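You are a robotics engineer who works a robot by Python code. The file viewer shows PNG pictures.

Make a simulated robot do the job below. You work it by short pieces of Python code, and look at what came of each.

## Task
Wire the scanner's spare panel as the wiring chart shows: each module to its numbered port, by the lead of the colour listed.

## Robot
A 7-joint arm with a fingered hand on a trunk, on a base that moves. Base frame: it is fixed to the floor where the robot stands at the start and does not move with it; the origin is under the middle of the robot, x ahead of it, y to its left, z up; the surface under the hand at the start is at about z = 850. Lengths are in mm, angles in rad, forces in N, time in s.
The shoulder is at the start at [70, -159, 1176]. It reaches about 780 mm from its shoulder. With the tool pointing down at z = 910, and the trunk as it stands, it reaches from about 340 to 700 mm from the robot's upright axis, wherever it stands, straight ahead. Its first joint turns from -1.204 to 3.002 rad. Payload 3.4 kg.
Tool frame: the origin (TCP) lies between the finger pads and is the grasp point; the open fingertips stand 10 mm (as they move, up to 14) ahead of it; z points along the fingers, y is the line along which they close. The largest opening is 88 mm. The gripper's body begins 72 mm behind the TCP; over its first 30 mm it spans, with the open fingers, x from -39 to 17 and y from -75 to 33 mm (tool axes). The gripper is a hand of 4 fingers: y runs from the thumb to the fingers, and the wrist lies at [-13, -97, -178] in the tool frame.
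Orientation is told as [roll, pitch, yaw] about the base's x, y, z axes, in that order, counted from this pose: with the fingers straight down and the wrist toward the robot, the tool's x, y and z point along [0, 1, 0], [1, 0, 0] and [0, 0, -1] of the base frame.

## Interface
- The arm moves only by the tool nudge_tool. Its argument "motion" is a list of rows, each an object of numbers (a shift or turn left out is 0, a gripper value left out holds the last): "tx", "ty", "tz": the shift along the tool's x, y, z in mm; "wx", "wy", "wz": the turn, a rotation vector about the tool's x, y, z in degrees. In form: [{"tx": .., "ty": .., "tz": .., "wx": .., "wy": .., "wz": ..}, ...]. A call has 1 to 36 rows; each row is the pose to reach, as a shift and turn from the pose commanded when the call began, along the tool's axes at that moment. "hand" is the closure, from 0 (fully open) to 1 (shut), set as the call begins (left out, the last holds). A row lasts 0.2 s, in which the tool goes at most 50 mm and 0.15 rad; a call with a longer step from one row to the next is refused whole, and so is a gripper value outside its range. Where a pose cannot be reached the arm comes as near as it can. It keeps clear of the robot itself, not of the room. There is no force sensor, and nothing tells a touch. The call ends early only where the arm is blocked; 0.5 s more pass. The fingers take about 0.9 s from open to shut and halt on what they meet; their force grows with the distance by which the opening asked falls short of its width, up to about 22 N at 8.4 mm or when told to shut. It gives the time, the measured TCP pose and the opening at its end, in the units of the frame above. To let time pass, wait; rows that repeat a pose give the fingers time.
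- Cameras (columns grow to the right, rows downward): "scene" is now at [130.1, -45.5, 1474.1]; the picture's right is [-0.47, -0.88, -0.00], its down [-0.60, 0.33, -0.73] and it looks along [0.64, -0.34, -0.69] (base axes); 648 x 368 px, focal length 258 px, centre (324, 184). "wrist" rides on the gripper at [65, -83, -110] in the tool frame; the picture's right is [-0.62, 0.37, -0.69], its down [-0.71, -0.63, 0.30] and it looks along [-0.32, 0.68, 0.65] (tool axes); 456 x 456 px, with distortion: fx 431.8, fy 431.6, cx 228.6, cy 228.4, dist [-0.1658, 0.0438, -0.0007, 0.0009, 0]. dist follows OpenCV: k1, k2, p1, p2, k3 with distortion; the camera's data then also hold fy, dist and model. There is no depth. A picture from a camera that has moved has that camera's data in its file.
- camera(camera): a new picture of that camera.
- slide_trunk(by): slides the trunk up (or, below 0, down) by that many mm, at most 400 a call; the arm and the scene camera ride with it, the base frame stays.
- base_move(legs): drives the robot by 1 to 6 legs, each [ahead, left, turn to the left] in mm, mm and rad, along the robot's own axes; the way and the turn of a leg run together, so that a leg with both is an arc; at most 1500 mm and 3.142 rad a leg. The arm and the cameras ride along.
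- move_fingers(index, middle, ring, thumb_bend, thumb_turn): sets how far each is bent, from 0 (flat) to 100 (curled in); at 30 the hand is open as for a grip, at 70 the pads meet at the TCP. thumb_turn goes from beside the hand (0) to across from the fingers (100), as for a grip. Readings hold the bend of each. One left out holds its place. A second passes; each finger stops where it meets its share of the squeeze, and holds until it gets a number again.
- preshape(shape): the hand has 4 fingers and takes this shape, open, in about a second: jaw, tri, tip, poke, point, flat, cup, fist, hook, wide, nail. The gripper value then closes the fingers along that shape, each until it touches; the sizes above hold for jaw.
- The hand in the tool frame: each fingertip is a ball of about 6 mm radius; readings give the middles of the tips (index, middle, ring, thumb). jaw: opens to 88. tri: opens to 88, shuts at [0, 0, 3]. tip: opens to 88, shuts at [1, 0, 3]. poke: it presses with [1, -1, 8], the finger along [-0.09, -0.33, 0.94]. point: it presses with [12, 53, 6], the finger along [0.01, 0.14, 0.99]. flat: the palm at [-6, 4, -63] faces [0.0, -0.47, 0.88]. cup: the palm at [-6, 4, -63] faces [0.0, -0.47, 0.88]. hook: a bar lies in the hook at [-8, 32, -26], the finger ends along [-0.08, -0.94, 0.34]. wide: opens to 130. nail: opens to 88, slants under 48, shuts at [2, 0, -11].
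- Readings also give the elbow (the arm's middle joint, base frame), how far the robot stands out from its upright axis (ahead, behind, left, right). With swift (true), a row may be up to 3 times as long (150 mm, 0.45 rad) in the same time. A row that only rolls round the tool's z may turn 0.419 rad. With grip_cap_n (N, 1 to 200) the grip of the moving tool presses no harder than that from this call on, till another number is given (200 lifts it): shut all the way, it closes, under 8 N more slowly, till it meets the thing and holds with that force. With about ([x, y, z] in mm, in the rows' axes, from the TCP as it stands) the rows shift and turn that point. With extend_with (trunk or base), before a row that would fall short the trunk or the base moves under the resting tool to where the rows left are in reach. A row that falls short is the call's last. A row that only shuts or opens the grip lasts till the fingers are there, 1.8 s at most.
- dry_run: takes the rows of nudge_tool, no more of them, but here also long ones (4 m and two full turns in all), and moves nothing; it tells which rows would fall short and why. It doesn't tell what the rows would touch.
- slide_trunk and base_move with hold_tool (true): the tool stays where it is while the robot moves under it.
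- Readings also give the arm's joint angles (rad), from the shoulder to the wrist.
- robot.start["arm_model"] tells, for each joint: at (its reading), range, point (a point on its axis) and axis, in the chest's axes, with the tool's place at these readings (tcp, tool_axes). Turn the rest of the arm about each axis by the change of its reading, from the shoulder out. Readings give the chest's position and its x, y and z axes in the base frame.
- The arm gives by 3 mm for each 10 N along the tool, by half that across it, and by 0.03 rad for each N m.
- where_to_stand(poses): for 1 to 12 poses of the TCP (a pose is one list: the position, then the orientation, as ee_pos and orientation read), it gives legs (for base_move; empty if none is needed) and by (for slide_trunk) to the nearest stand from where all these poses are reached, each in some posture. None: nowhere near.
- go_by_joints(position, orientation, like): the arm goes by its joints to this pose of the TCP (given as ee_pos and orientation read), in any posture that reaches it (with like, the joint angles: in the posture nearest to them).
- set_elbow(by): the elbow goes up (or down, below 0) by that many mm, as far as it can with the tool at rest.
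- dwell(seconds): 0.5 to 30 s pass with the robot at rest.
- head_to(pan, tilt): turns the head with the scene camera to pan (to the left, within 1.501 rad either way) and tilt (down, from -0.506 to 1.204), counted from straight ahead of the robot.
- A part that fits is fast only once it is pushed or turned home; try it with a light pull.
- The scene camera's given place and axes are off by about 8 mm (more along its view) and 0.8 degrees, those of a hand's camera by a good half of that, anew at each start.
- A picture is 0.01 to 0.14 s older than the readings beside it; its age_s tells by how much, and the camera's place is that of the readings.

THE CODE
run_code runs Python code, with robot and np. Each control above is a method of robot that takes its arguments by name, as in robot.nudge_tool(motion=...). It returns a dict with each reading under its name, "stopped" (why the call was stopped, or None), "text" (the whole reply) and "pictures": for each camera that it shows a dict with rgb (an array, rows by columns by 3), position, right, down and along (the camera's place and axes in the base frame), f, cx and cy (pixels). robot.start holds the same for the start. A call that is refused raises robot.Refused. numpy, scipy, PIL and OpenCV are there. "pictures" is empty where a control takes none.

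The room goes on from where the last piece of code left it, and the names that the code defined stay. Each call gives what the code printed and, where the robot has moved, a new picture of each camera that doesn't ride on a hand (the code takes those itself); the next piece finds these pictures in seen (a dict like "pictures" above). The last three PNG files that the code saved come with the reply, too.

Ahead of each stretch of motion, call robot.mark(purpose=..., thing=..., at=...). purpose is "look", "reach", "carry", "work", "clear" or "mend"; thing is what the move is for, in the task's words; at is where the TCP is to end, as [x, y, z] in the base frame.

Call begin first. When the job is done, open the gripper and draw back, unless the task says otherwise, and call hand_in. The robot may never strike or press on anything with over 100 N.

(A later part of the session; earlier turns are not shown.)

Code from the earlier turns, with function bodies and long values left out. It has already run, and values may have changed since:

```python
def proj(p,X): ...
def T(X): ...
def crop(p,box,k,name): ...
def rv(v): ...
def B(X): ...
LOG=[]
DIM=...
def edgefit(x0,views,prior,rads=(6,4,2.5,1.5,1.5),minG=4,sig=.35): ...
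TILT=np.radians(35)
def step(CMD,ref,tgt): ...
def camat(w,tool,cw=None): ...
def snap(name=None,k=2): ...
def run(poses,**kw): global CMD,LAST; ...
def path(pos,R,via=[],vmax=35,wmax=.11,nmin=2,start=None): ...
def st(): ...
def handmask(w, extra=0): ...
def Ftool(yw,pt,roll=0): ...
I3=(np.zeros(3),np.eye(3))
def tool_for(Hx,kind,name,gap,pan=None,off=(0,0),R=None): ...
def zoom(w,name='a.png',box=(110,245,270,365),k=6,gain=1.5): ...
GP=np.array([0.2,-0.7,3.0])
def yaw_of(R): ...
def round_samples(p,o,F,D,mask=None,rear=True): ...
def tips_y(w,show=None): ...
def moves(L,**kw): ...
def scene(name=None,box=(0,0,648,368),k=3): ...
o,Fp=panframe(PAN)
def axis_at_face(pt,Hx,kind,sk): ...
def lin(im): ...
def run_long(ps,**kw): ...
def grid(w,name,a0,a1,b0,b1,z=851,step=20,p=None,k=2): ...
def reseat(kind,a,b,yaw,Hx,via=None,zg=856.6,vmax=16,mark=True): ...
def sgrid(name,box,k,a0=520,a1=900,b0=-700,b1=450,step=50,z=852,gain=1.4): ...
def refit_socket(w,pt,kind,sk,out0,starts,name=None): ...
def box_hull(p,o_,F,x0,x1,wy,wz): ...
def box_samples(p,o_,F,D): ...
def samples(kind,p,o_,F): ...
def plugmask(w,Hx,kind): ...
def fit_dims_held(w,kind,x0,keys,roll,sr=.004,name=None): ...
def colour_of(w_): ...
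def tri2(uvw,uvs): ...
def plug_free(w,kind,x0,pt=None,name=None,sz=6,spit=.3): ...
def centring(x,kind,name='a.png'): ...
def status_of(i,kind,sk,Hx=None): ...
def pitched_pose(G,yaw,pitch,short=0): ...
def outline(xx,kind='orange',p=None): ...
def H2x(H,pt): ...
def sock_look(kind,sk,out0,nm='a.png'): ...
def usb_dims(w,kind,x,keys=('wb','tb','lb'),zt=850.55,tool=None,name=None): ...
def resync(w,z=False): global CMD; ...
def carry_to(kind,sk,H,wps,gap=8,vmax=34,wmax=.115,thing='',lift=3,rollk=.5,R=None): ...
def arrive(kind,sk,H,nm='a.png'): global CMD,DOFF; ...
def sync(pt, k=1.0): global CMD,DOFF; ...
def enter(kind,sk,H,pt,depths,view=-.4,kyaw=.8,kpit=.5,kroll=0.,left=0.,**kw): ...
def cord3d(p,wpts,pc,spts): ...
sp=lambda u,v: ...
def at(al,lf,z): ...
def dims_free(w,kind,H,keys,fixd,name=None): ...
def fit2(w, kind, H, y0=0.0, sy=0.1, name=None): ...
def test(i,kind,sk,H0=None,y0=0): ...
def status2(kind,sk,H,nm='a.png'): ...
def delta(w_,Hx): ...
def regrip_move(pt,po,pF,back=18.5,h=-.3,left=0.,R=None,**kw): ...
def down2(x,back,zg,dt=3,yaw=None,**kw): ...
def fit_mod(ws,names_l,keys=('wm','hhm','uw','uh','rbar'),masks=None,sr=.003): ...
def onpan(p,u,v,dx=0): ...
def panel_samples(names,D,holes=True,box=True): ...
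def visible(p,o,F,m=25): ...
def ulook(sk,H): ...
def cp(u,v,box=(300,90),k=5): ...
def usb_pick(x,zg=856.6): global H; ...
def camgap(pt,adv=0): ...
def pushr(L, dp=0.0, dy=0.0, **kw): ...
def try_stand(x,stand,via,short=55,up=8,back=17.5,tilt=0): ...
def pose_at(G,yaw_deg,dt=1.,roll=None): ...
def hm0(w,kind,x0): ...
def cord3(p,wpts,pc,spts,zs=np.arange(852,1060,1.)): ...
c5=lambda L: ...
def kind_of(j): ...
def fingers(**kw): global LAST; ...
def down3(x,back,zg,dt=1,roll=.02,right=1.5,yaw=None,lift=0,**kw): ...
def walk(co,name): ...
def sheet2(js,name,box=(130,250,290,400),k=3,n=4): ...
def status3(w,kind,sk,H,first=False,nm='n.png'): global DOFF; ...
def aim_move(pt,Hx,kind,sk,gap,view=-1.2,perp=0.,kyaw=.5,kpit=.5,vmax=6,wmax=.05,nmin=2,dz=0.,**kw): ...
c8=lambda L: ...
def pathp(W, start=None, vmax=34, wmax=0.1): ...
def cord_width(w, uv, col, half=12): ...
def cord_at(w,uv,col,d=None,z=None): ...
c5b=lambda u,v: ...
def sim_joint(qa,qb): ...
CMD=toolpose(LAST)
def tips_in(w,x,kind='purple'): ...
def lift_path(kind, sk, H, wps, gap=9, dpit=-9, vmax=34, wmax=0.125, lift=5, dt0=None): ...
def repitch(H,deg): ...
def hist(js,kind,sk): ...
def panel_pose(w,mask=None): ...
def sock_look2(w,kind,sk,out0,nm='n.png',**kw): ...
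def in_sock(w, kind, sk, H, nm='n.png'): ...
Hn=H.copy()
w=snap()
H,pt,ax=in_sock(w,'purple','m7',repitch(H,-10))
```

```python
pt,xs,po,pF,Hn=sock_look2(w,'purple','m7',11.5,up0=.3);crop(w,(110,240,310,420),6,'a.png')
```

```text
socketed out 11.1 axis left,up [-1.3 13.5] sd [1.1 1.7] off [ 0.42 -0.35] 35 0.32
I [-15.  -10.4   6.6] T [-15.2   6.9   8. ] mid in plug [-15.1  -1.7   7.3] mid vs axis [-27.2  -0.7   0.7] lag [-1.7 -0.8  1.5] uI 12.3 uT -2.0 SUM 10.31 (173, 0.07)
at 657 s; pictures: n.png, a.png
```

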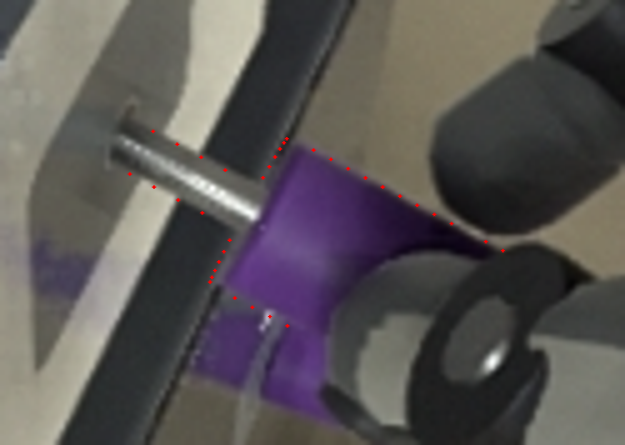

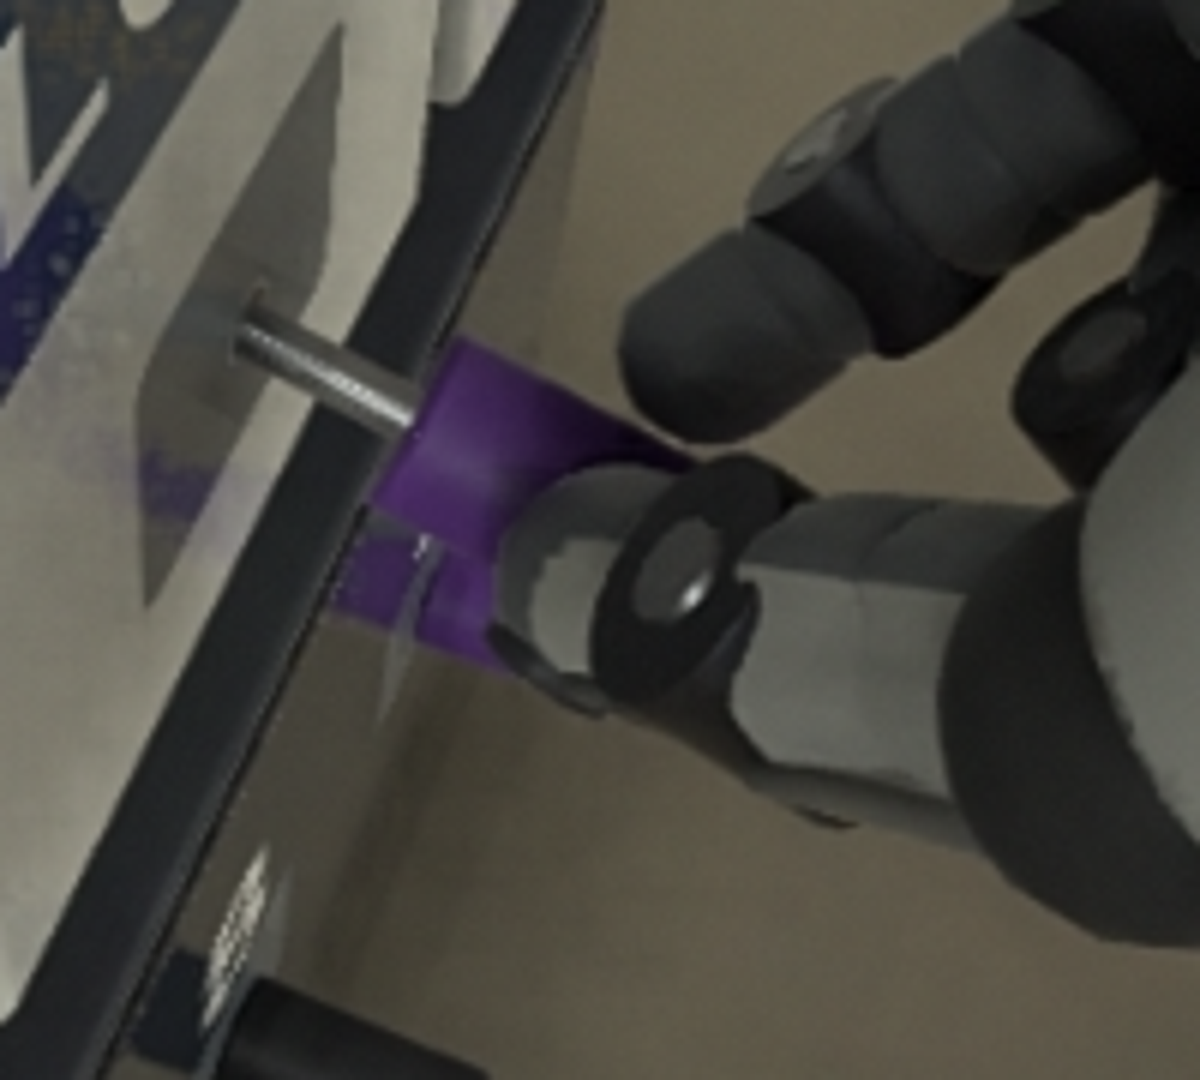

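```python
robot.mark(purpose='mend',thing='purple plug, hanging in the socket',at=(CMD[0]+[0,0,-10]).tolist())
moves([(-.3,0,-1.5),(-1.3,0,-9.8)],hand=0.81)
run([CMD],hand=0.945);w=snap();st()
```

```text
t 658.6 cmd [ 876.6 -328.1 1024.6] ee-cmd [-2.3  1.4  1. ] [-0.003 -0.001 -0.002] gap 7.5 tips [1.9, 8.3, 2.5] [-3.6, -7.6, 1.3] q [ 2.05 -0.07  0.39  0.97  1.81  1.14 -0.39]
at 659 s; pictures: scene
```

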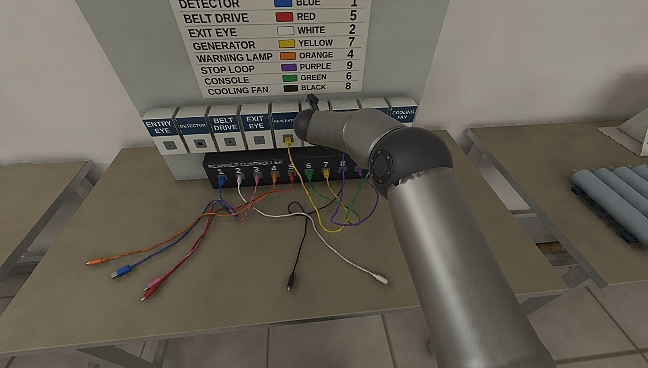

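```python
zoom(w,'a.png',k=6)
Hn=np.r_[GP+Ftool(0,TILT-.22)@[18,0,0],-.08,TILT-.22]
H,pt,ax=in_sock(w,'purple','m7',Hn)
```

```text
t 658.6 depth -0.6 tilt left,up [ 0.9 15.8] axis at pinch [-29.4  -0.3  -8.3] mid [-29.1  -0.2  -9. ] back 15.9 e -0.8 SUM -0.9 span 18.8 lag [-1.6 -0.4  1.7] med 0.16 (160, 0.07)
at 659 s; pictures: a.png, n.png
```

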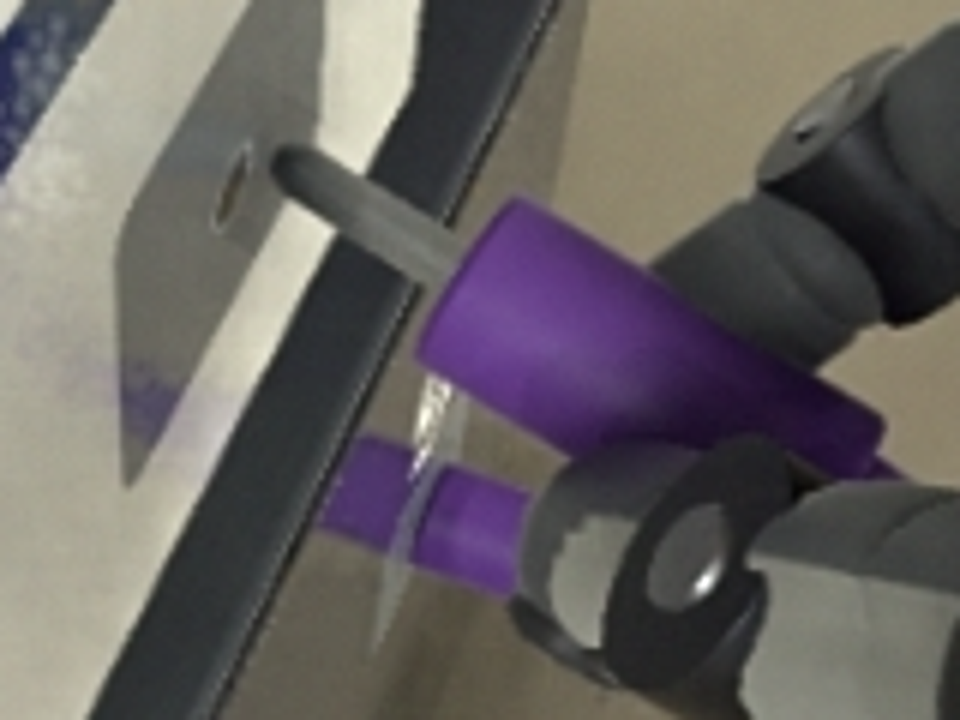

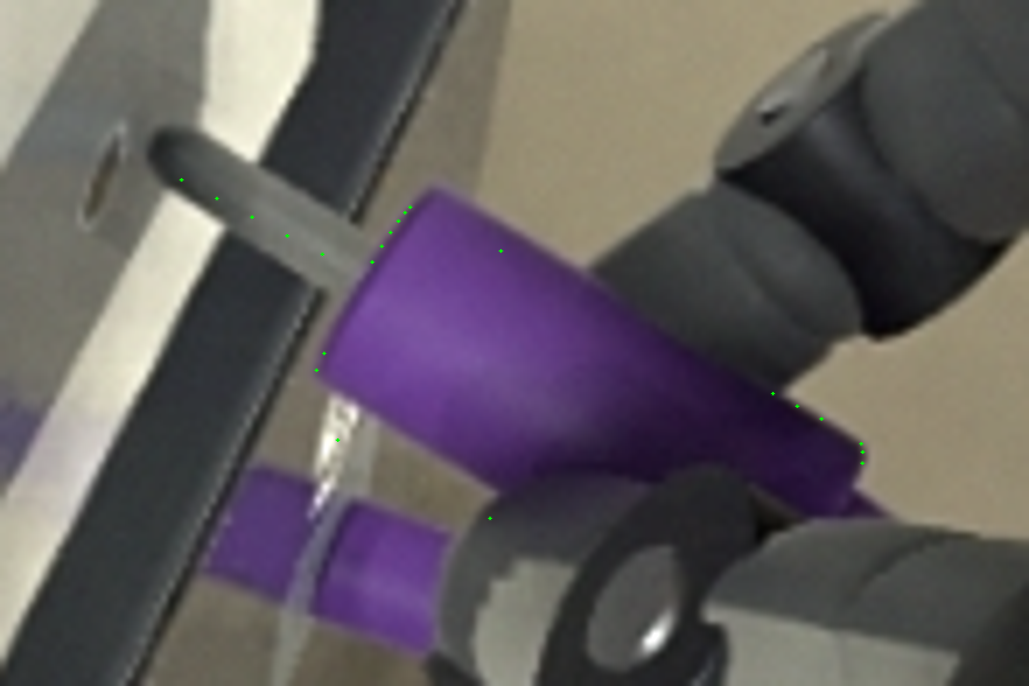

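```python
import inspect
w=snap('w.png');st()
Hq,pt,est,H2=status3(w,'purple','m7',np.r_[GP+Ftool(0,TILT-.27)@[16,0,2],-.08,TILT-.27])
print(Hq,H2,TILT,GP)
print(DIM)
```

```text
t 658.6 cmd [ 876.6 -328.1 1024.6] ee-cmd [-2.3  1.4  1. ] [-0.003 -0.001 -0.002] gap 7.5 tips [1.9, 8.3, 2.5] [-3.6, -7.6, 1.3] q [ 2.05 -0.07  0.39  0.97  1.81  1.14 -0.39]
t 658.6 SUM -2.44 span 17.9 back 16.7 Iy 9.1 Ty -8.8 | lag [-1.6 -0.8  1.8] panel (170, 0.07)
  held: depth -2.7 view 4.37 perp 7.65 [-4.5 28.5]  fit2: depth -2.3 view 4.75 perp 6.63 [-3. 27.] rb 5.71 med 0.27 -> view 5.74 (7.15 4.33)
  mid vs axis [-28.4  -1.3  -8.9] in hand [ -0.5 -26.4] cam [-35.  81. 123.]
[17.464  0.302  3.769 -0.008  0.15 ] [17.638 -0.414  3.775 -0.035  0.18 ] 0.6108652381980153 [ 0.2 -0.7  3. ]
{'barrel': {'rb': 5.8, 'lb': 25.9, 'rp': 2.72, 'lp': 9.05782967032967, 'rs0': 3.7617216117216112, 'rs1': 2.5144139194139195, 'ls': 11}, 'jack': {'rb': 6.0, 'lb': 25.65, 'rp': 1.75, 'lp': 14.2, 'rs0': 4.16, 'rs1': 2.82, 'ls': 11, 'pinw': 0.15}, 'red': {'rb': 5.85, 'lb': 26.0, 'rp': 2.72, 'lp': 9.1, 'rs0': 4.05, 'rs1': 2.66, 'ls': 11}, 'pink': {'rb': 5.98, 'lb': 25.7, 'rp': 1.75, 'lp': 14.2, 'rs0': 4.16, 'rs1': 2.82, 'ls': 11, 'pinw': 0.15}, 'usb': {'wb': 7.56, 'tb': 5.67, 'lb': 25.77, 'rr': 1.2, 'ws': 5.99, 'ts': 3.74, 'lp': 12.9, 'ch': 1.56, 'rs0': 3.9, 'rs1': 2.45, 'ls': 11.0}, 'orange': {'rb': 6.0, 'lb': 25.6, 'rp': 2.72, 'lp': 9.1, 'rs0': 4.05, 'rs1': 2.66, 'ls': 11}, 'purple': {'rb': 6.05, 'lb': 25.65, 'rp': 1.75, 'lp': 14.0, 'rs0': 4.16, 'rs1': 2.82, 'ls': 11, 'pinw': 0.15}}
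at 660 s; pictures: w.png, n.png
```

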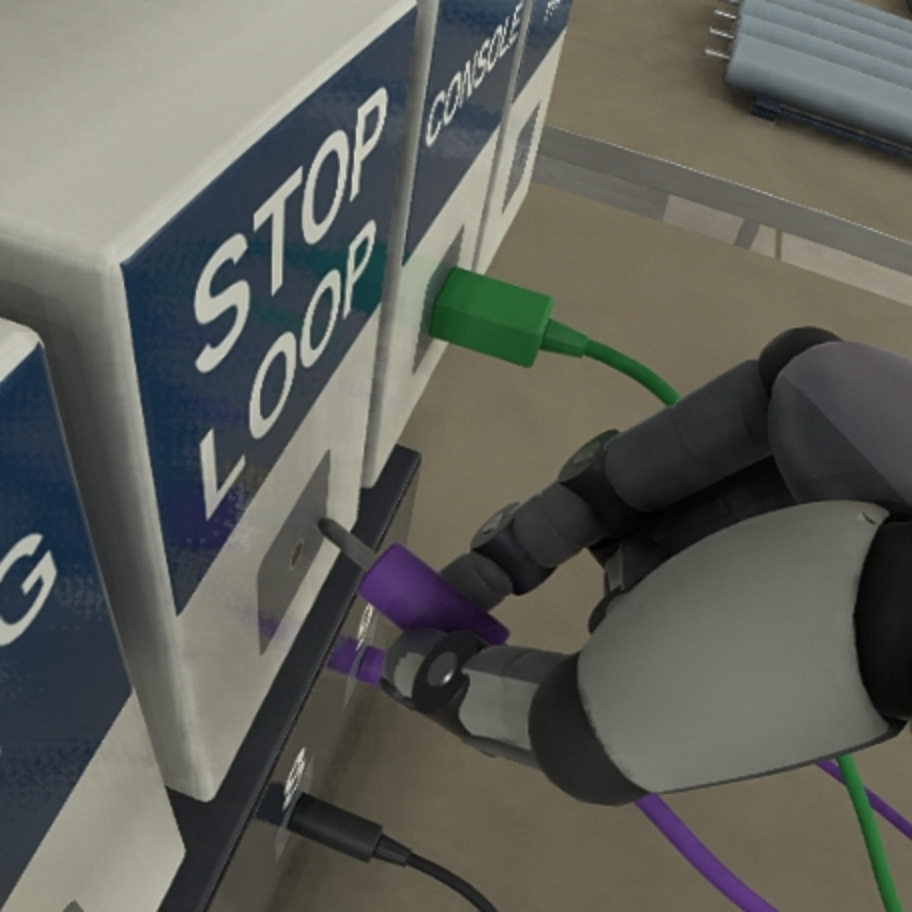

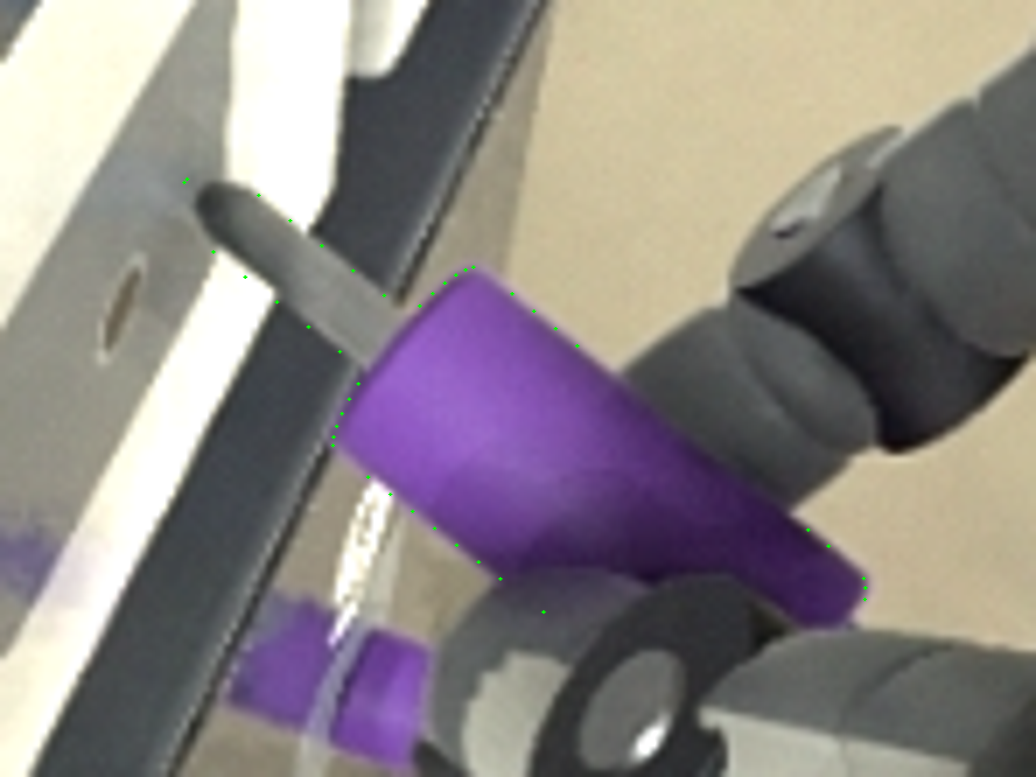

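```python
w=snap()
Hq,pt,est,H2=status3(w,'purple','m7',Hq)
print(w.get('age_s'),w.keys())
scene('s.png',(200,0,648,300),2)
```

```text
t 658.6 SUM -2.36 span 17.9 back 17.0 Iy 9.1 Ty -8.8 | lag [-1.7 -0.8  1.8] panel (169, 0.07)
  held: depth -0.6 view -1.13 perp 8.09 [-11.   19.6]  fit2: depth -0.0 view -4.07 perp 7.43 [-13.3  14.1] rb 5.83 med 0.22 -> view -1.35 (1.03 -3.73)
  mid vs axis [-28.4  -1.3  -8.9] in hand [  6.1 -16.9] cam [-35.  81. 123.]
0.042 dict_keys(['position', 'right', 'down', 'along', 'f', 'cx', 'cy', 'fy', 'dist', 'model', 'age_s', 'rgb', 'r', 'cmd', 'tool', 'gx', 'gy', 'tens', 'g', 'ptool', 'pn'])
at 660 s; pictures: n.png, s.png
```

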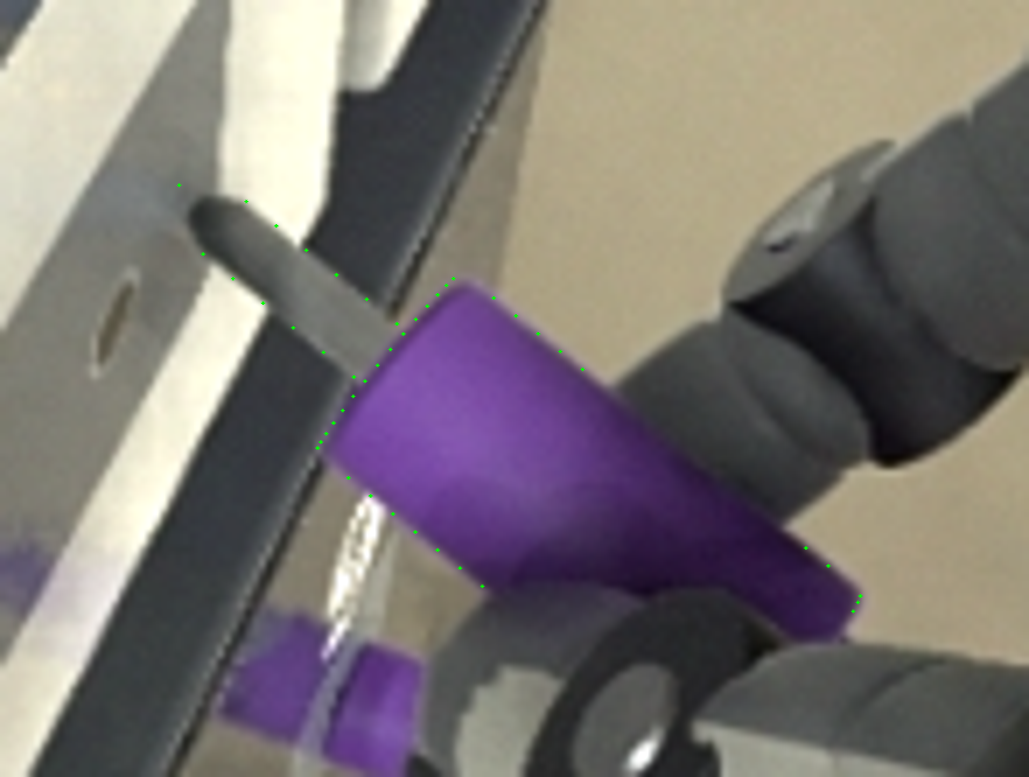

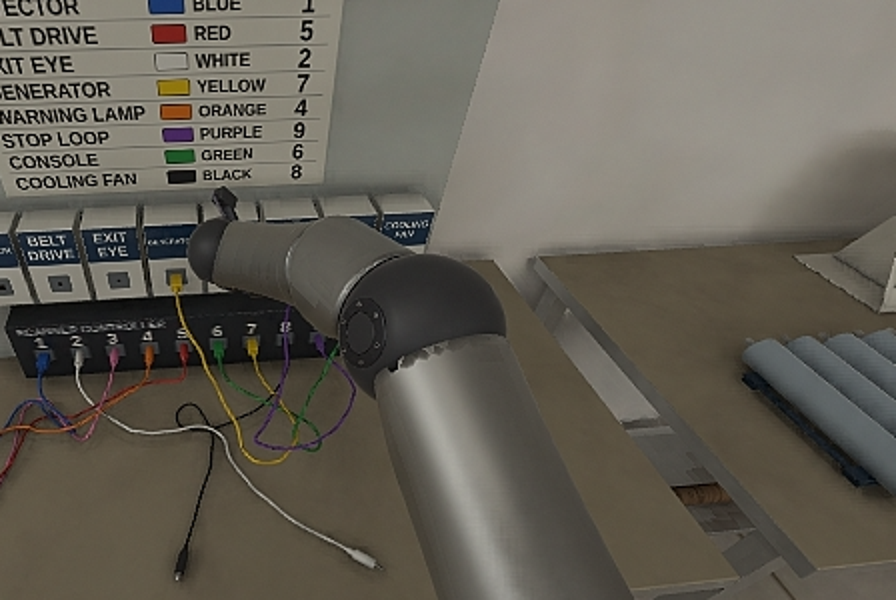

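```python
for q in LOG[-28:]:
    r=q['r'];print(r['t'],T(q['cmd'][0]).round(1),round(np.degrees(np.arcsin(q['cmd'][1][2,0])),1),round(np.degrees(yaw_of(q['cmd'][1])),1),r['fingertips'][0],r['fingertips'][3],r['finger_gap'])
ims=[snap()['rgb'].astype(float) for _ in range(8)]
im=np.mean(ims,0)
import cv2
from PIL import Image
c=im[245:340,135:265];c=np.clip((c/c.max())**.7*300,0,255).astype(np.uint8)
Image.fromarray(cv2.resize(c,None,fx=9,fy=9,interpolation=cv2.INTER_CUBIC)).save('z.png')
```

```text
602.8 [ 653.2 -556.7 1007.4] 32.0 0.1 [0.5, 5.8, 4.3] [0.2, -4.4, 4.0] 0.2
605.4 [ 769.1 -673.7 1007.4] 32.0 38.1 [1.6, 5.1, 3.6] [0.5, -6.0, 4.1] 0.2
609.2 [ 607.  -506.4  872.6] 27.0 28.2 [1.6, 5.1, 3.6] [0.5, -6.0, 4.1] 0.2
615.1 [ 724.8 -621.8  947.5] 30.0 60.1 [-0.3, 19.5, 2.9] [-0.1, -19.0, 1.1] 27.0
618.0 [ 747.  -463.8  920.3] 36.0 99.0 [-0.3, 19.5, 2.9] [-0.1, -19.0, 1.1] 27.0
619.9 [ 747.3 -463.7  920.6] 36.0 99.1 [-0.3, 19.5, 2.9] [-0.1, -19.0, 1.1] 27.0
621.8 [ 744.4 -416.1  858.4] 15.0 100.6 [0.6, 15.9, 3.2] [0.3, -18.0, 2.2] 20.3
623.5 [ 744.3 -416.1  857.5] 15.0 100.6 [2.6, 8.1, 1.9] [1.5, -11.2, 1.7] 10.0
626.2 [ 603.7 -338.9  872.8] 15.0 92.0 [1.0, 8.1, 2.5] [1.0, -12.8, 3.2] 9.8
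629.2 [ 612.5 -303.1  859.4] 38.0 82.9 [0.9, 11.7, 2.3] [1.1, -14.9, 2.0] 13.9
631.0 [ 612.7 -301.8  861.5] 41.0 91.8 [-0.2, 13.2, 2.8] [0.0, -14.1, 2.2] 16.7
632.5 [ 612.7 -301.8  861.5] 41.0 91.8 [1.5, 9.5, 2.8] [-0.2, -10.5, 1.8] 9.4
637.5 [ 862.8 -327.8 1032.9] 39.8 -2.7 [1.5, 9.5, 2.8] [0.7, -8.7, 2.6] 9.4
639.2 [ 869.8 -328.8 1030.7] 38.2 -4.9 [1.5, 9.5, 2.8] [0.4, -10.0, 1.8] 10.9
640.4 [ 871.8 -328.3 1026.1] 38.2 -4.9 [1.5, 9.5, 2.8] [0.4, -10.0, 1.8] 8.1
641.4 [ 875.6 -327.1 1026. ] 38.2 -4.9 [1.5, 9.5, 2.8] [0.4, -8.3, 2.2] 8.5
642.8 [ 880.  -327.2 1031.6] 38.2 -4.9 [1.5, 9.5, 2.8] [-1.0, -10.1, 1.7] 8.3
643.9 [ 883.6 -326.4 1032.2] 38.2 -4.9 [1.7, 8.8, 3.4] [-1.1, -8.4, 2.6] 6.4
645.4 [ 884.4 -326.8 1028.2] 38.2 -4.9 [0.7, 7.7, 3.5] [-1.1, -8.4, 2.6] 4.9
647.9 [ 877.4 -326.8 1027.4] 38.2 -4.9 [0.2, 10.5, 3.9] [0.6, -11.1, 2.5] 8.8
649.0 [ 877.4 -327.6 1028.6] 38.2 -4.9 [0.9, 9.0, 2.5] [0.1, -9.4, 1.7] 7.0
650.0 [ 881.2 -327.1 1029. ] 38.2 -4.9 [0.9, 9.0, 2.5] [0.1, -9.4, 1.7] 8.7
651.8 [ 876.8 -328.1 1036.5] 38.2 -4.9 [2.0, 10.3, 2.9] [-0.2, -12.3, 2.3] 11.1
652.8 [ 876.8 -328.1 1039.3] 38.2 -4.9 [2.0, 10.3, 2.9] [-0.4, -10.0, 1.8] 9.5
656.2 [ 877.9 -328.1 1034.4] 38.2 -4.9 [1.3, 8.5, 3.7] [0.0, -9.5, 4.3] 3.3
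658.6 [ 876.6 -328.1 1024.6] 38.2 -4.9 [1.9, 8.3, 2.5] [-3.6, -7.6, 1.3] 7.5
658.6 [ 876.6 -328.1 1024.6] 38.2 -4.9 [1.9, 8.3, 2.5] [-3.6, -7.6, 1.3] 7.5
658.6 [ 876.6 -328.1 1024.6] 38.2 -4.9 [1.9, 8.3, 2.5] [-3.6, -7.6, 1.3] 7.5
at 660 s; pictures: z.png
```

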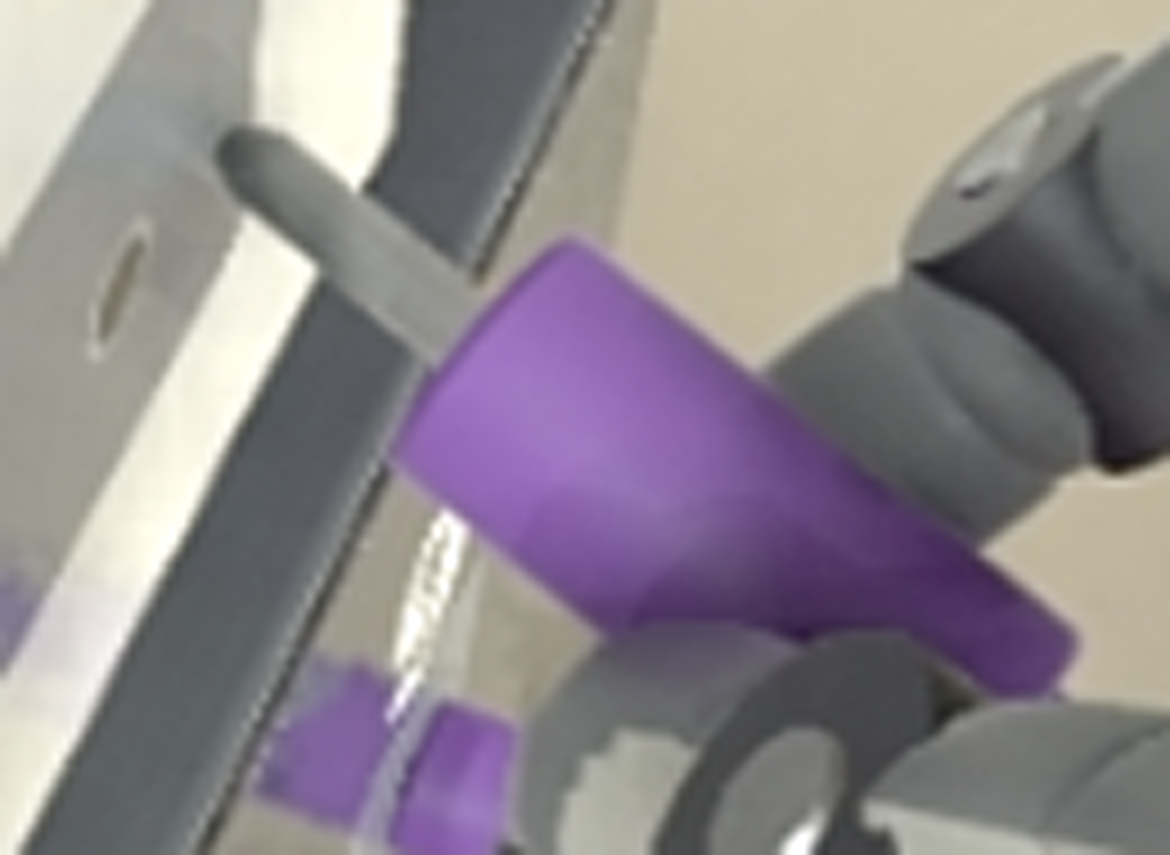

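```python
wa=dict(LOG[-1]);wa['rgb']=im.round().astype(np.uint8)
for k_ in ('gx','gy','tens','g'):wa.pop(k_,None)
def viewfit(w,kind,H,vt,pt):
    p=camat(w,I3);mk=handmask(w,-1.);a,b=tips_y(w);mid=(a+b)/2;D0=DIM[kind];keys=('rb','lb','lp','rp')
    def fn(x):
        D=dict(D0);D.update(zip(keys,x[5:]));F=Ftool(*x[3:5]);return p,x[:3],F,round_samples(p,x[:3],F,D)
    xx=np.r_[H[:5],[D0[k] for k in keys]]
    def prior(x):
        F=Ftool(*x[3:5]);e=F.T@(mid-x[:3]);d=Fp.T@pt[1]@F[:,0];v=np.degrees(d[1:]@[.55,.835])
        return np.r_[e[1]/.3,(v-vt)/.1,(x-xx)[5:]/np.r_[.1,.2,.3,.2]]
    x,sd,info=edgefit(xx,[(w,fn,mk)],prior,rads=(2,1.5,1.5,1.5))
    i=info[0];return x,np.sqrt(np.mean(np.minimum(np.linalg.norm(i['uv']-i['t'],axis=1),1)**2)),i['med']
tiles=[]
for vt in (-5,0,5,10,15,20):
    x,rms,med=viewfit(wa,'purple',H2,vt,pt);r_=axis_at_face(pt,x[:5],'purple','m7')
    print(vt,x[5:].round(2),'rms %.3f med %.3f'%(rms,med),np.round(r_[:3],1),r_[3].round(1))
    if vt in(-5,0,5,10):
        p=camat(wa,I3);F=Ftool(*x[3:5]);th=np.linspace(0,2*np.pi,60)
        t=cv2.resize(np.clip((im[262:335,165:262]/c.max())**.7*330,0,255).astype(np.uint8),None,fx=8,fy=8,interpolation=cv2.INTER_CUBIC).copy()
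        for xx_ in (0,-x[6]):
            uv=proj(p,x[:3]+np.c_[np.full(60,xx_),x[5]*np.cos(th),x[5]*np.sin(th)]@F.T)
            for u_,v_ in uv:cv2.circle(t,(int((u_-165+.5)*8),int((v_-262+.5)*8)),1,(0,255,0),-1)
        tiles.append(t)
Image.fromarray(np.vstack([np.hstack(tiles[:2]),np.hstack(tiles[2:])])).save('z.png')
```

```text
-5 [ 5.9  25.54 14.09  1.77] rms 0.242 med 0.128 [-0.4 -9.3  7.1] [-18.3   6.1]
0 [ 5.86 25.69 14.02  1.75] rms 0.387 med 0.115 [-0.2 -6.6  7.3] [-15.6  10.3]
5 [ 5.85 25.85 13.97  1.74] rms 0.429 med 0.253 [ 0.  -3.8  7.5] [-13.1  14.6]
10 [ 5.83 25.75 14.01  1.74] rms 0.491 med 0.231 [-0.3 -1.2  7.4] [-10.   18.6]
15 [ 5.79 25.48 13.97  1.74] rms 0.432 med 0.227 [-1.1  1.1  7. ] [-6.9 22.5]
20 [ 5.77 25.48 14.02  1.74] rms 0.391 med 0.225 [-2.   3.8  6.7] [-3.7 26.4]
at 660 s; pictures: z.png
```

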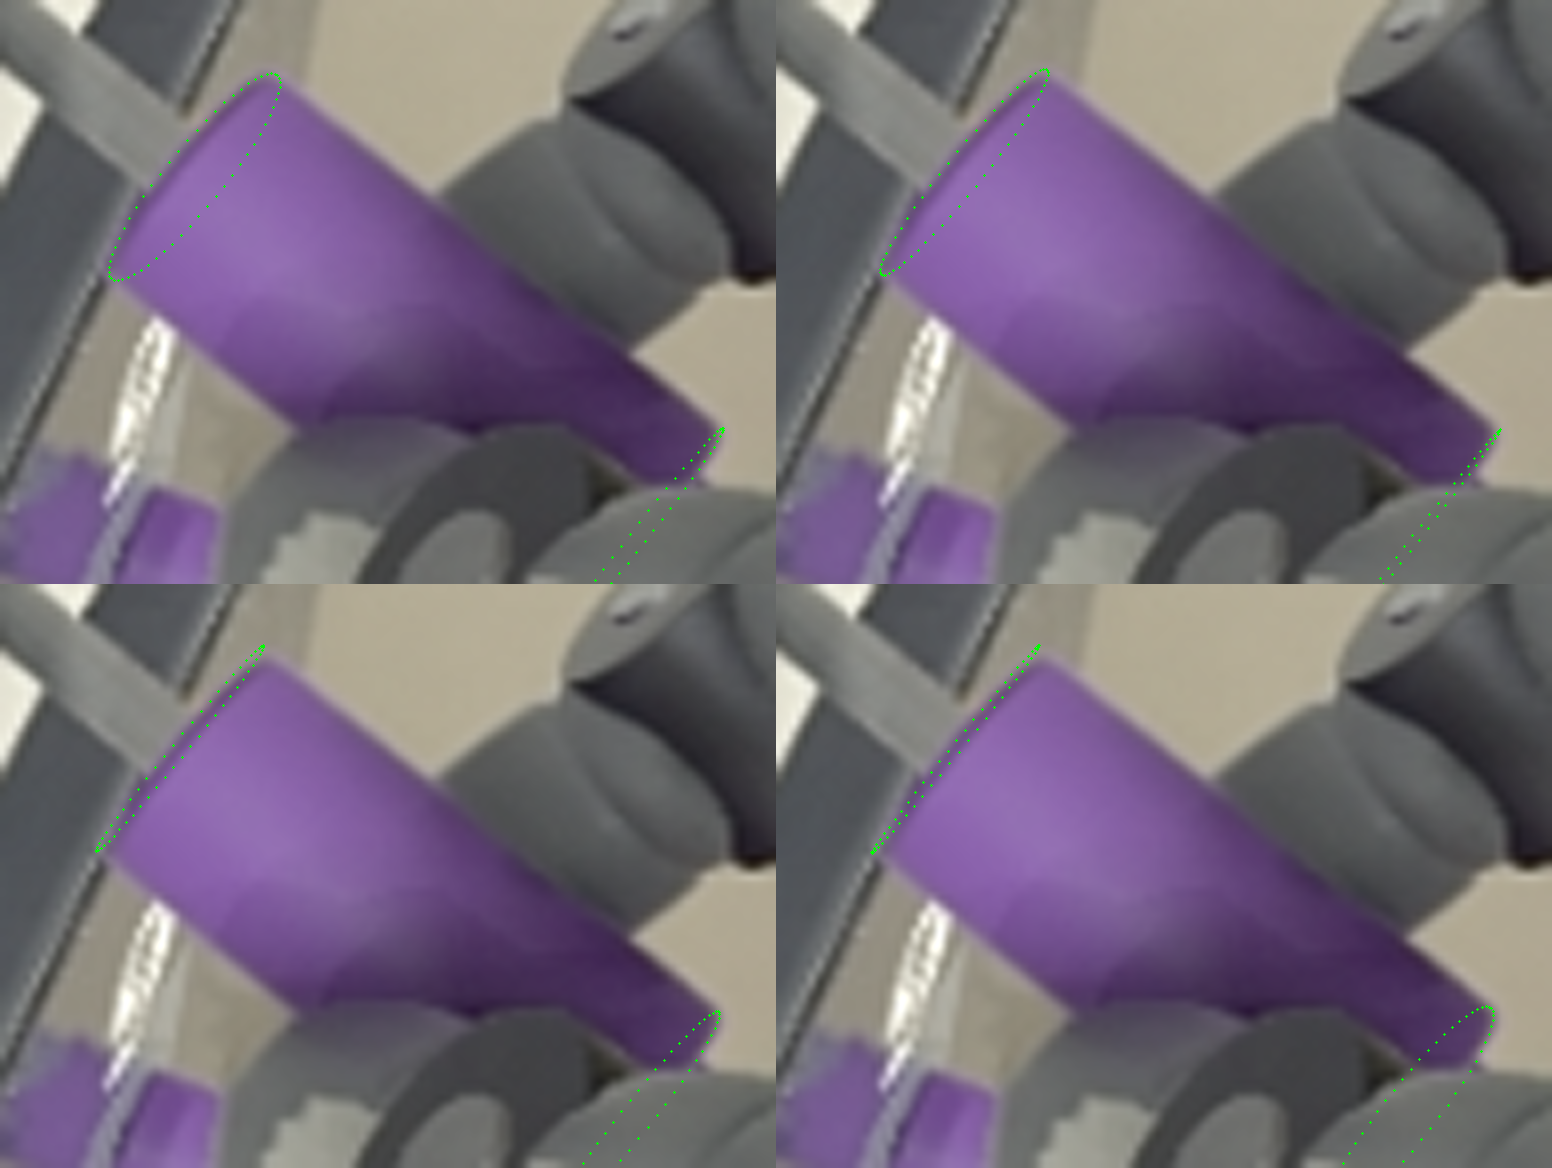

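```python
xq,_,_=viewfit(wa,'purple',H2,-1.,pt);Hq=xq[:5]
robot.mark(purpose='mend',thing='purple plug to STOP LOOP',at=B(np.array([872.,-327,1031])).tolist())
def aim_move2(pt,Hx,kind,sk,gap,off=(0,0),dyaw=0.,dpit=0.,back=0.,vmax=6,wmax=.05,nmin=2,go=True,**kw):
    # tip to gap/off, hand turned left by dyaw and nose-up by dpit degrees; 'back': first straight back
    R1=Fp@rv(np.radians([0,-dpit,dyaw]))@Fp.T@pt[1]
    p1,R1=tool_for(Hx,kind,sk,gap,off=off,R=R1);tg=step(CMD,pt,(p1,R1))
    tl=Hx[:3]+Ftool(*Hx[3:])[:,0]*DIM[kind]['lp'];t0=CMD[0]+CMD[1]@tl;t1=tg[0]+tg[1]@tl
    ps=[]
    if back:t0=t0-Fp[:,0]*back;ps=[(t0,CMD[1])]
    ps+=path(t1,tg[1],vmax=vmax,wmax=wmax,nmin=nmin,start=(t0,CMD[1]))
    ps=[(p_-R_@tl,R_) for p_,R_ in ps];print(len(ps),'rows, tip shift',(Fp.T@(t1-CMD[0]-CMD[1]@tl)).round(1),'tcp',T(ps[-1][0]).round(1))
    return run(ps,**kw) if go else ps
aim_move2(pt,Hq,'purple','m7',3.5,off=(-1.5,-1.5),dyaw=8,dpit=-7,back=3)
w=snap('w.png');st()
Hq,pt,est,H2=status3(w,'purple','m7',Hq)
```

```text
7 rows, tip shift [-3.3  8.4  0.5] tcp [ 872.  -324.  1028.9]
t 661.6 cmd [ 872.  -324.  1028.9] ee-cmd [-0.5 -0.7  1.3] [ 0.001 -0.004  0.002] gap 5.4 tips [1.9, 8.3, 2.5] [0.6, -9.2, 1.3] q [ 2.08 -0.02  0.45  1.    1.83  1.11 -0.61]
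t 661.6 SUM -2.16 span 18.0 back 15.9 Iy 8.7 Ty -9.3 | lag [-1.  -0.4  1.6] panel (192, 0.07)
  held: depth -3.1 view -1.60 perp -1.02 [-6.6  3.7]  fit2: depth -3.1 view -0.08 perp -1.42 [-5.2  4.2] rb 5.83 med 0.13 -> view 0.41 (0.57 0.25)
  mid vs axis [-32.6   3.9  -5. ] in hand [ 9.6 -7.6] cam [-35.  85. 128.]
at 662 s; pictures: scene, w.png, n.png
```

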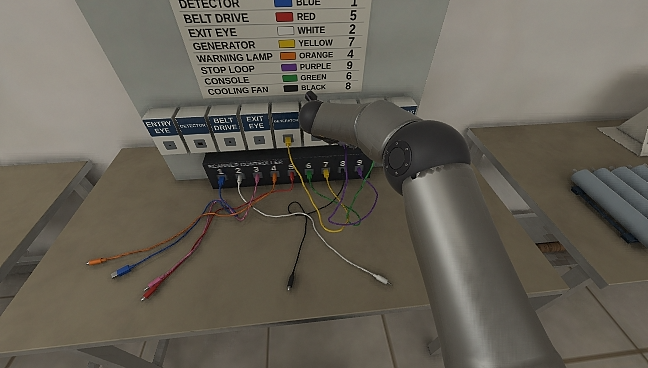

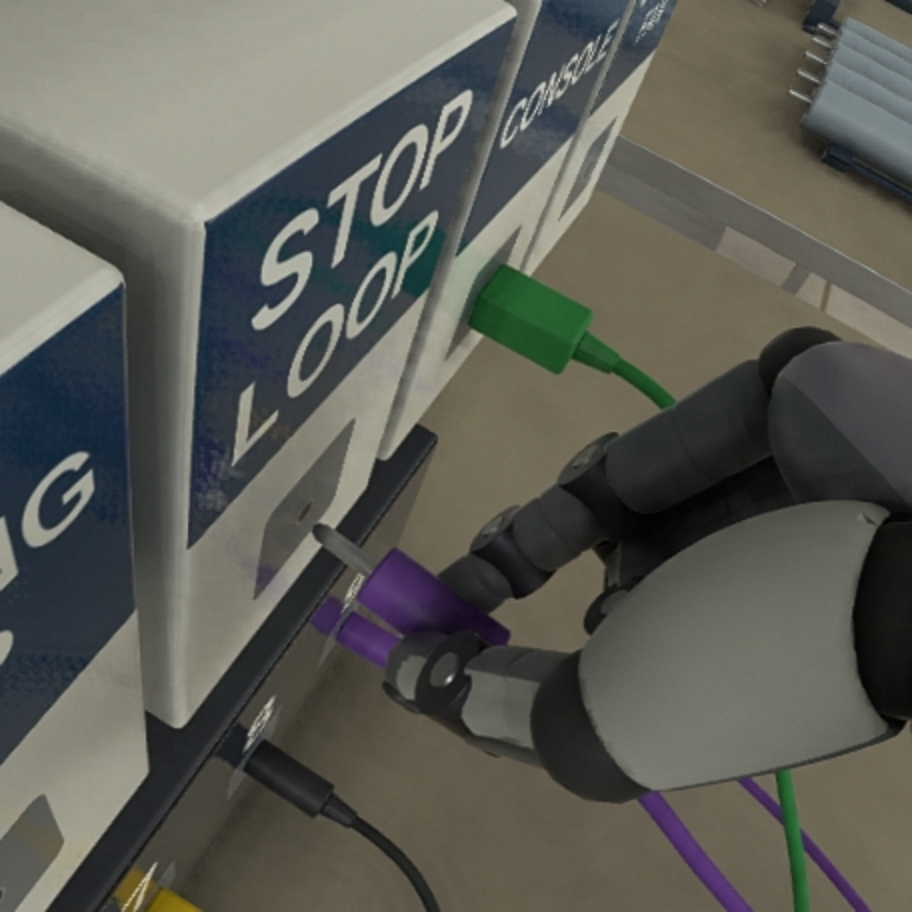

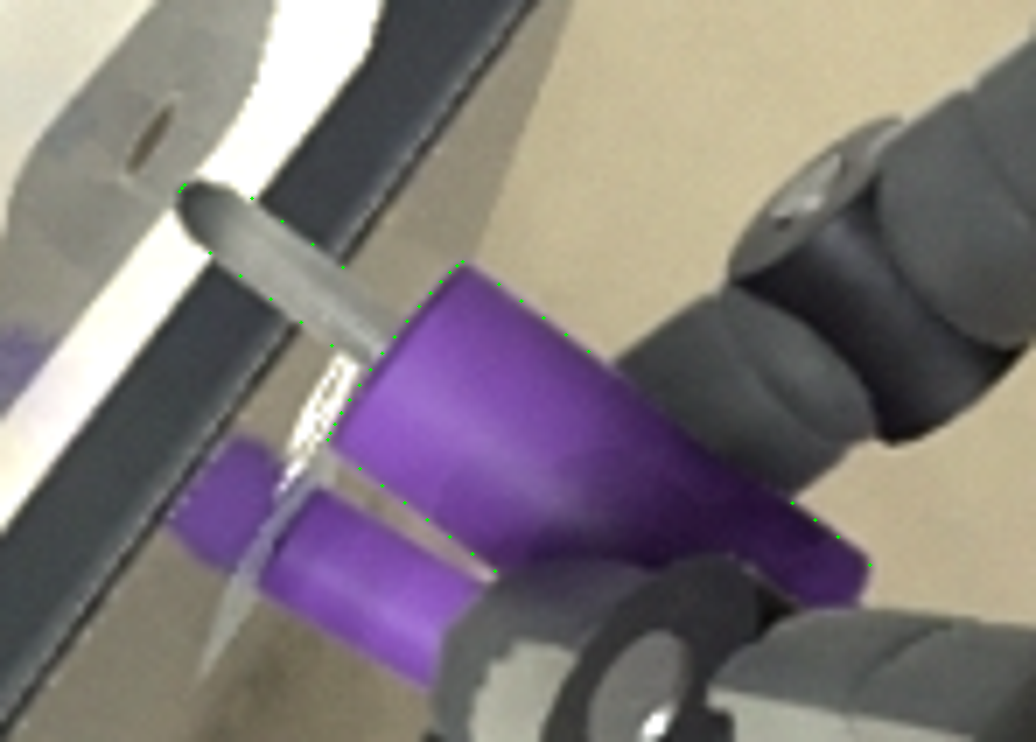

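```python
w=snap();Hq,pt,est,H2=status3(w,'purple','m7',Hq,nm=None)
Hm=(Hq+H2)/2
aim_move2(pt,H2,'purple','m7',1.0,off=(-.1,-.2),dyaw=5,dpit=-3,vmax=4,wmax=.04)
w=snap('w.png');st()
Hq,pt,est,H2=status3(w,'purple','m7',Hq)
```

```text
t 661.6 SUM -1.92 span 18.5 back 15.7 Iy 8.1 Ty -10.4 | lag [-1.  -0.5  1.5] panel (193, 0.07)
  held: depth -3.6 view 1.29 perp -2.16 [-3.6  7.1]  fit2: depth -3.6 view 2.77 perp -2.01 [-2.7  8.2] rb 5.77 med 0.11 -> view 3.24 (3.73 2.76)
  mid vs axis [-32.8   4.7  -5.1] in hand [  6.4 -10.9] cam [-35.  85. 128.]
5 rows, tip shift [ 2.6 -3.3 -1.4] tcp [ 874.5 -330.  1029.1]
t 665.0 cmd [ 874.5 -330.  1029.1] ee-cmd [-1.4 -0.6  1.3] [-0.003 -0.002  0.001] gap 7.3 tips [0.5, 8.6, 3.0] [0.6, -10.2, 2.7] q [ 2.08  0.03  0.47  0.99  1.83  1.08 -0.74]
t 665.0 SUM -2.10 span 20.2 back 16.0 Iy 9.3 Ty -10.9 | lag [-1.  -0.4  1.4] panel (171, 0.08)
  held: depth -1.1 view -1.20 perp 2.45 [-1.2  8.4]  fit2: depth -1.2 view -0.15 perp 2.06 [-0.5  7.9] rb 5.83 med 0.14 -> view 0.58 (0.94 0.23)
  mid vs axis [-30.6  -1.5  -5.1] in hand [  8.9 -15.4] cam [-32.  79. 128.]
at 665 s; pictures: scene, w.png, n.png
```

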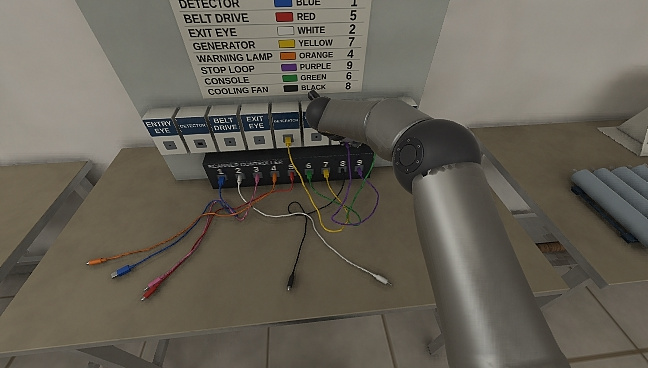

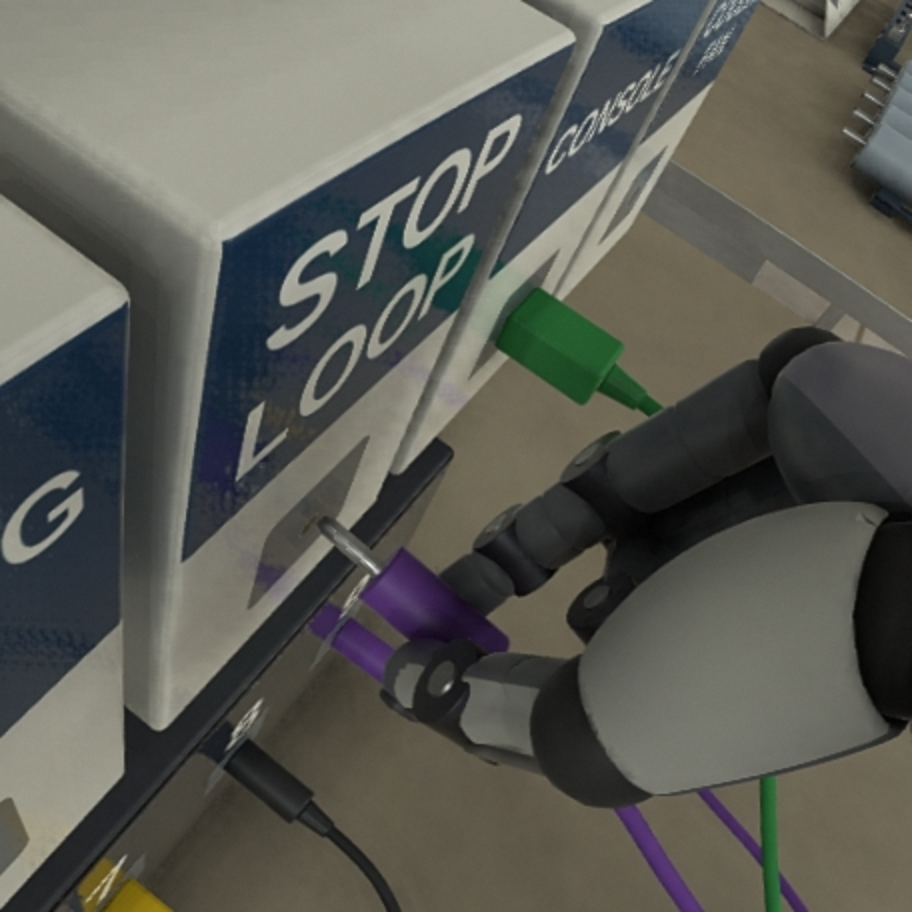

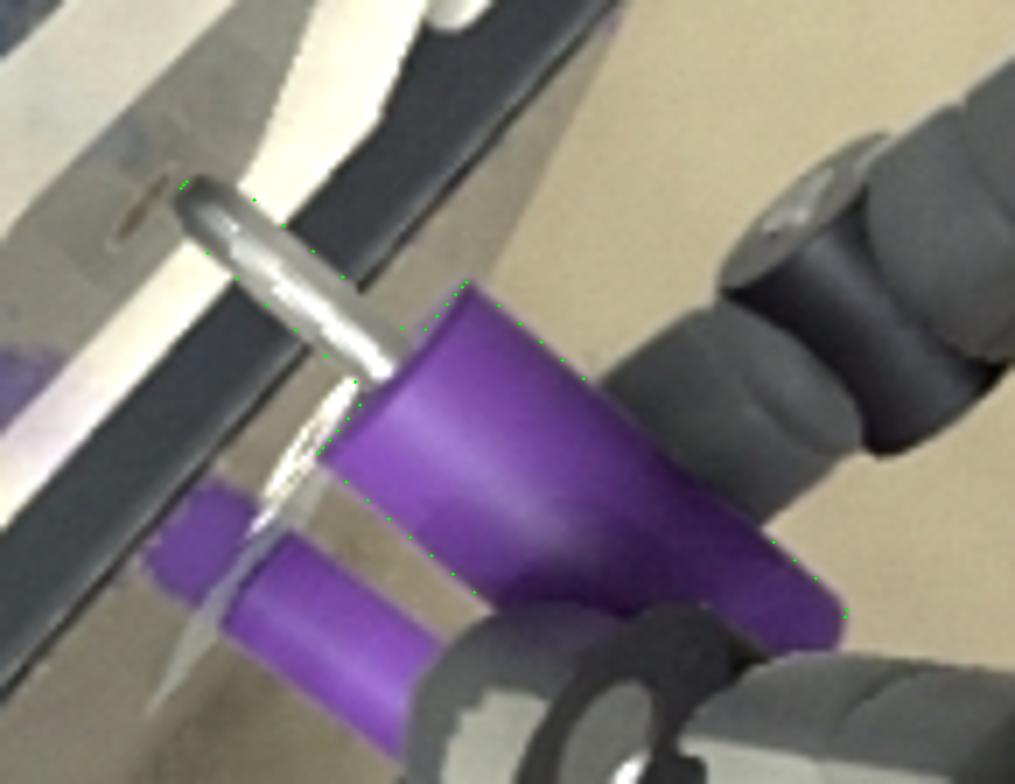

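```python
import time
t0_=time.time()
w=snap();Hq,pt,est,H2=status3(w,'purple','m7',Hq,nm=None)
r2_=axis_at_face(pt,H2,'purple','m7');vw_=np.array([.53,.85]);uw_=np.array([-.85,.53])
vest=.5*est[1]+.5*(.4+.2)
cur=vest*vw_+est[2]*uw_;d_=-cur+[0,-.7]
print('dt',time.time()-t0_,'shift',d_.round(1))
if np.abs(d_).max()<4.5:
    g_=-est[0]
    robot.mark(purpose='work',thing='purple plug into STOP LOOP',at=B(np.array([890.,-328,1032])).tolist())
    moves([(0,d_[0]*.7,d_[1]*.7),(g_*.4,d_[0],d_[1]),(g_+.8,d_[0],d_[1]),(g_+2.8,d_[0],d_[1]+.4)])
    w=snap('w.png');st()
    Hq,pt,est,H2=status3(w,'purple','m7',Hq)
```

```text
t 665.0 SUM -2.01 span 20.2 back 15.9 Iy 9.3 Ty -10.9 | lag [-1.  -0.4  1.4] panel (171, 0.08)
  held: depth -1.1 view -1.03 perp 2.23 [-1.   8.2]  fit2: depth -1.2 view -0.17 perp 2.09 [-0.6  8. ] rb 5.84 med 0.13 -> view 0.66 (1.06 0.26)
  mid vs axis [-30.6  -1.5  -5.1] in hand [  8.6 -15.2] cam [-32.  79. 128.]
dt 5.428056716918945 shift [ 1.5 -2.4]
t 666.4 cmd [ 878.4 -328.5 1027.1] ee-cmd [-1.3 -0.1  1.6] [-0.003 -0.002  0.001] gap 3.3 tips [0.8, 9.0, 3.8] [0.0, -8.0, 2.4] q [ 2.05  0.02  0.48  0.96  1.84  1.08 -0.76]
t 666.4 SUM -1.09 span 17.8 back 17.3 Iy 8.7 Ty -9.1 | lag [-1.5 -0.4  1. ] panel (180, 0.07)
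  held: depth 3.8 view -2.79 perp -0.06 [-1.7  9.3]  fit2: depth 3.8 view -2.30 perp -0.19 [-1.1  9. ] rb 5.87 med 0.25 -> view -1.27 (-0.85 -1.68)
  mid vs axis [-26.9  -0.5  -7.6] in hand [  9.3 -16.4] cam [-29.  81. 125.]
at 666 s; pictures: scene, w.png, n.png
```

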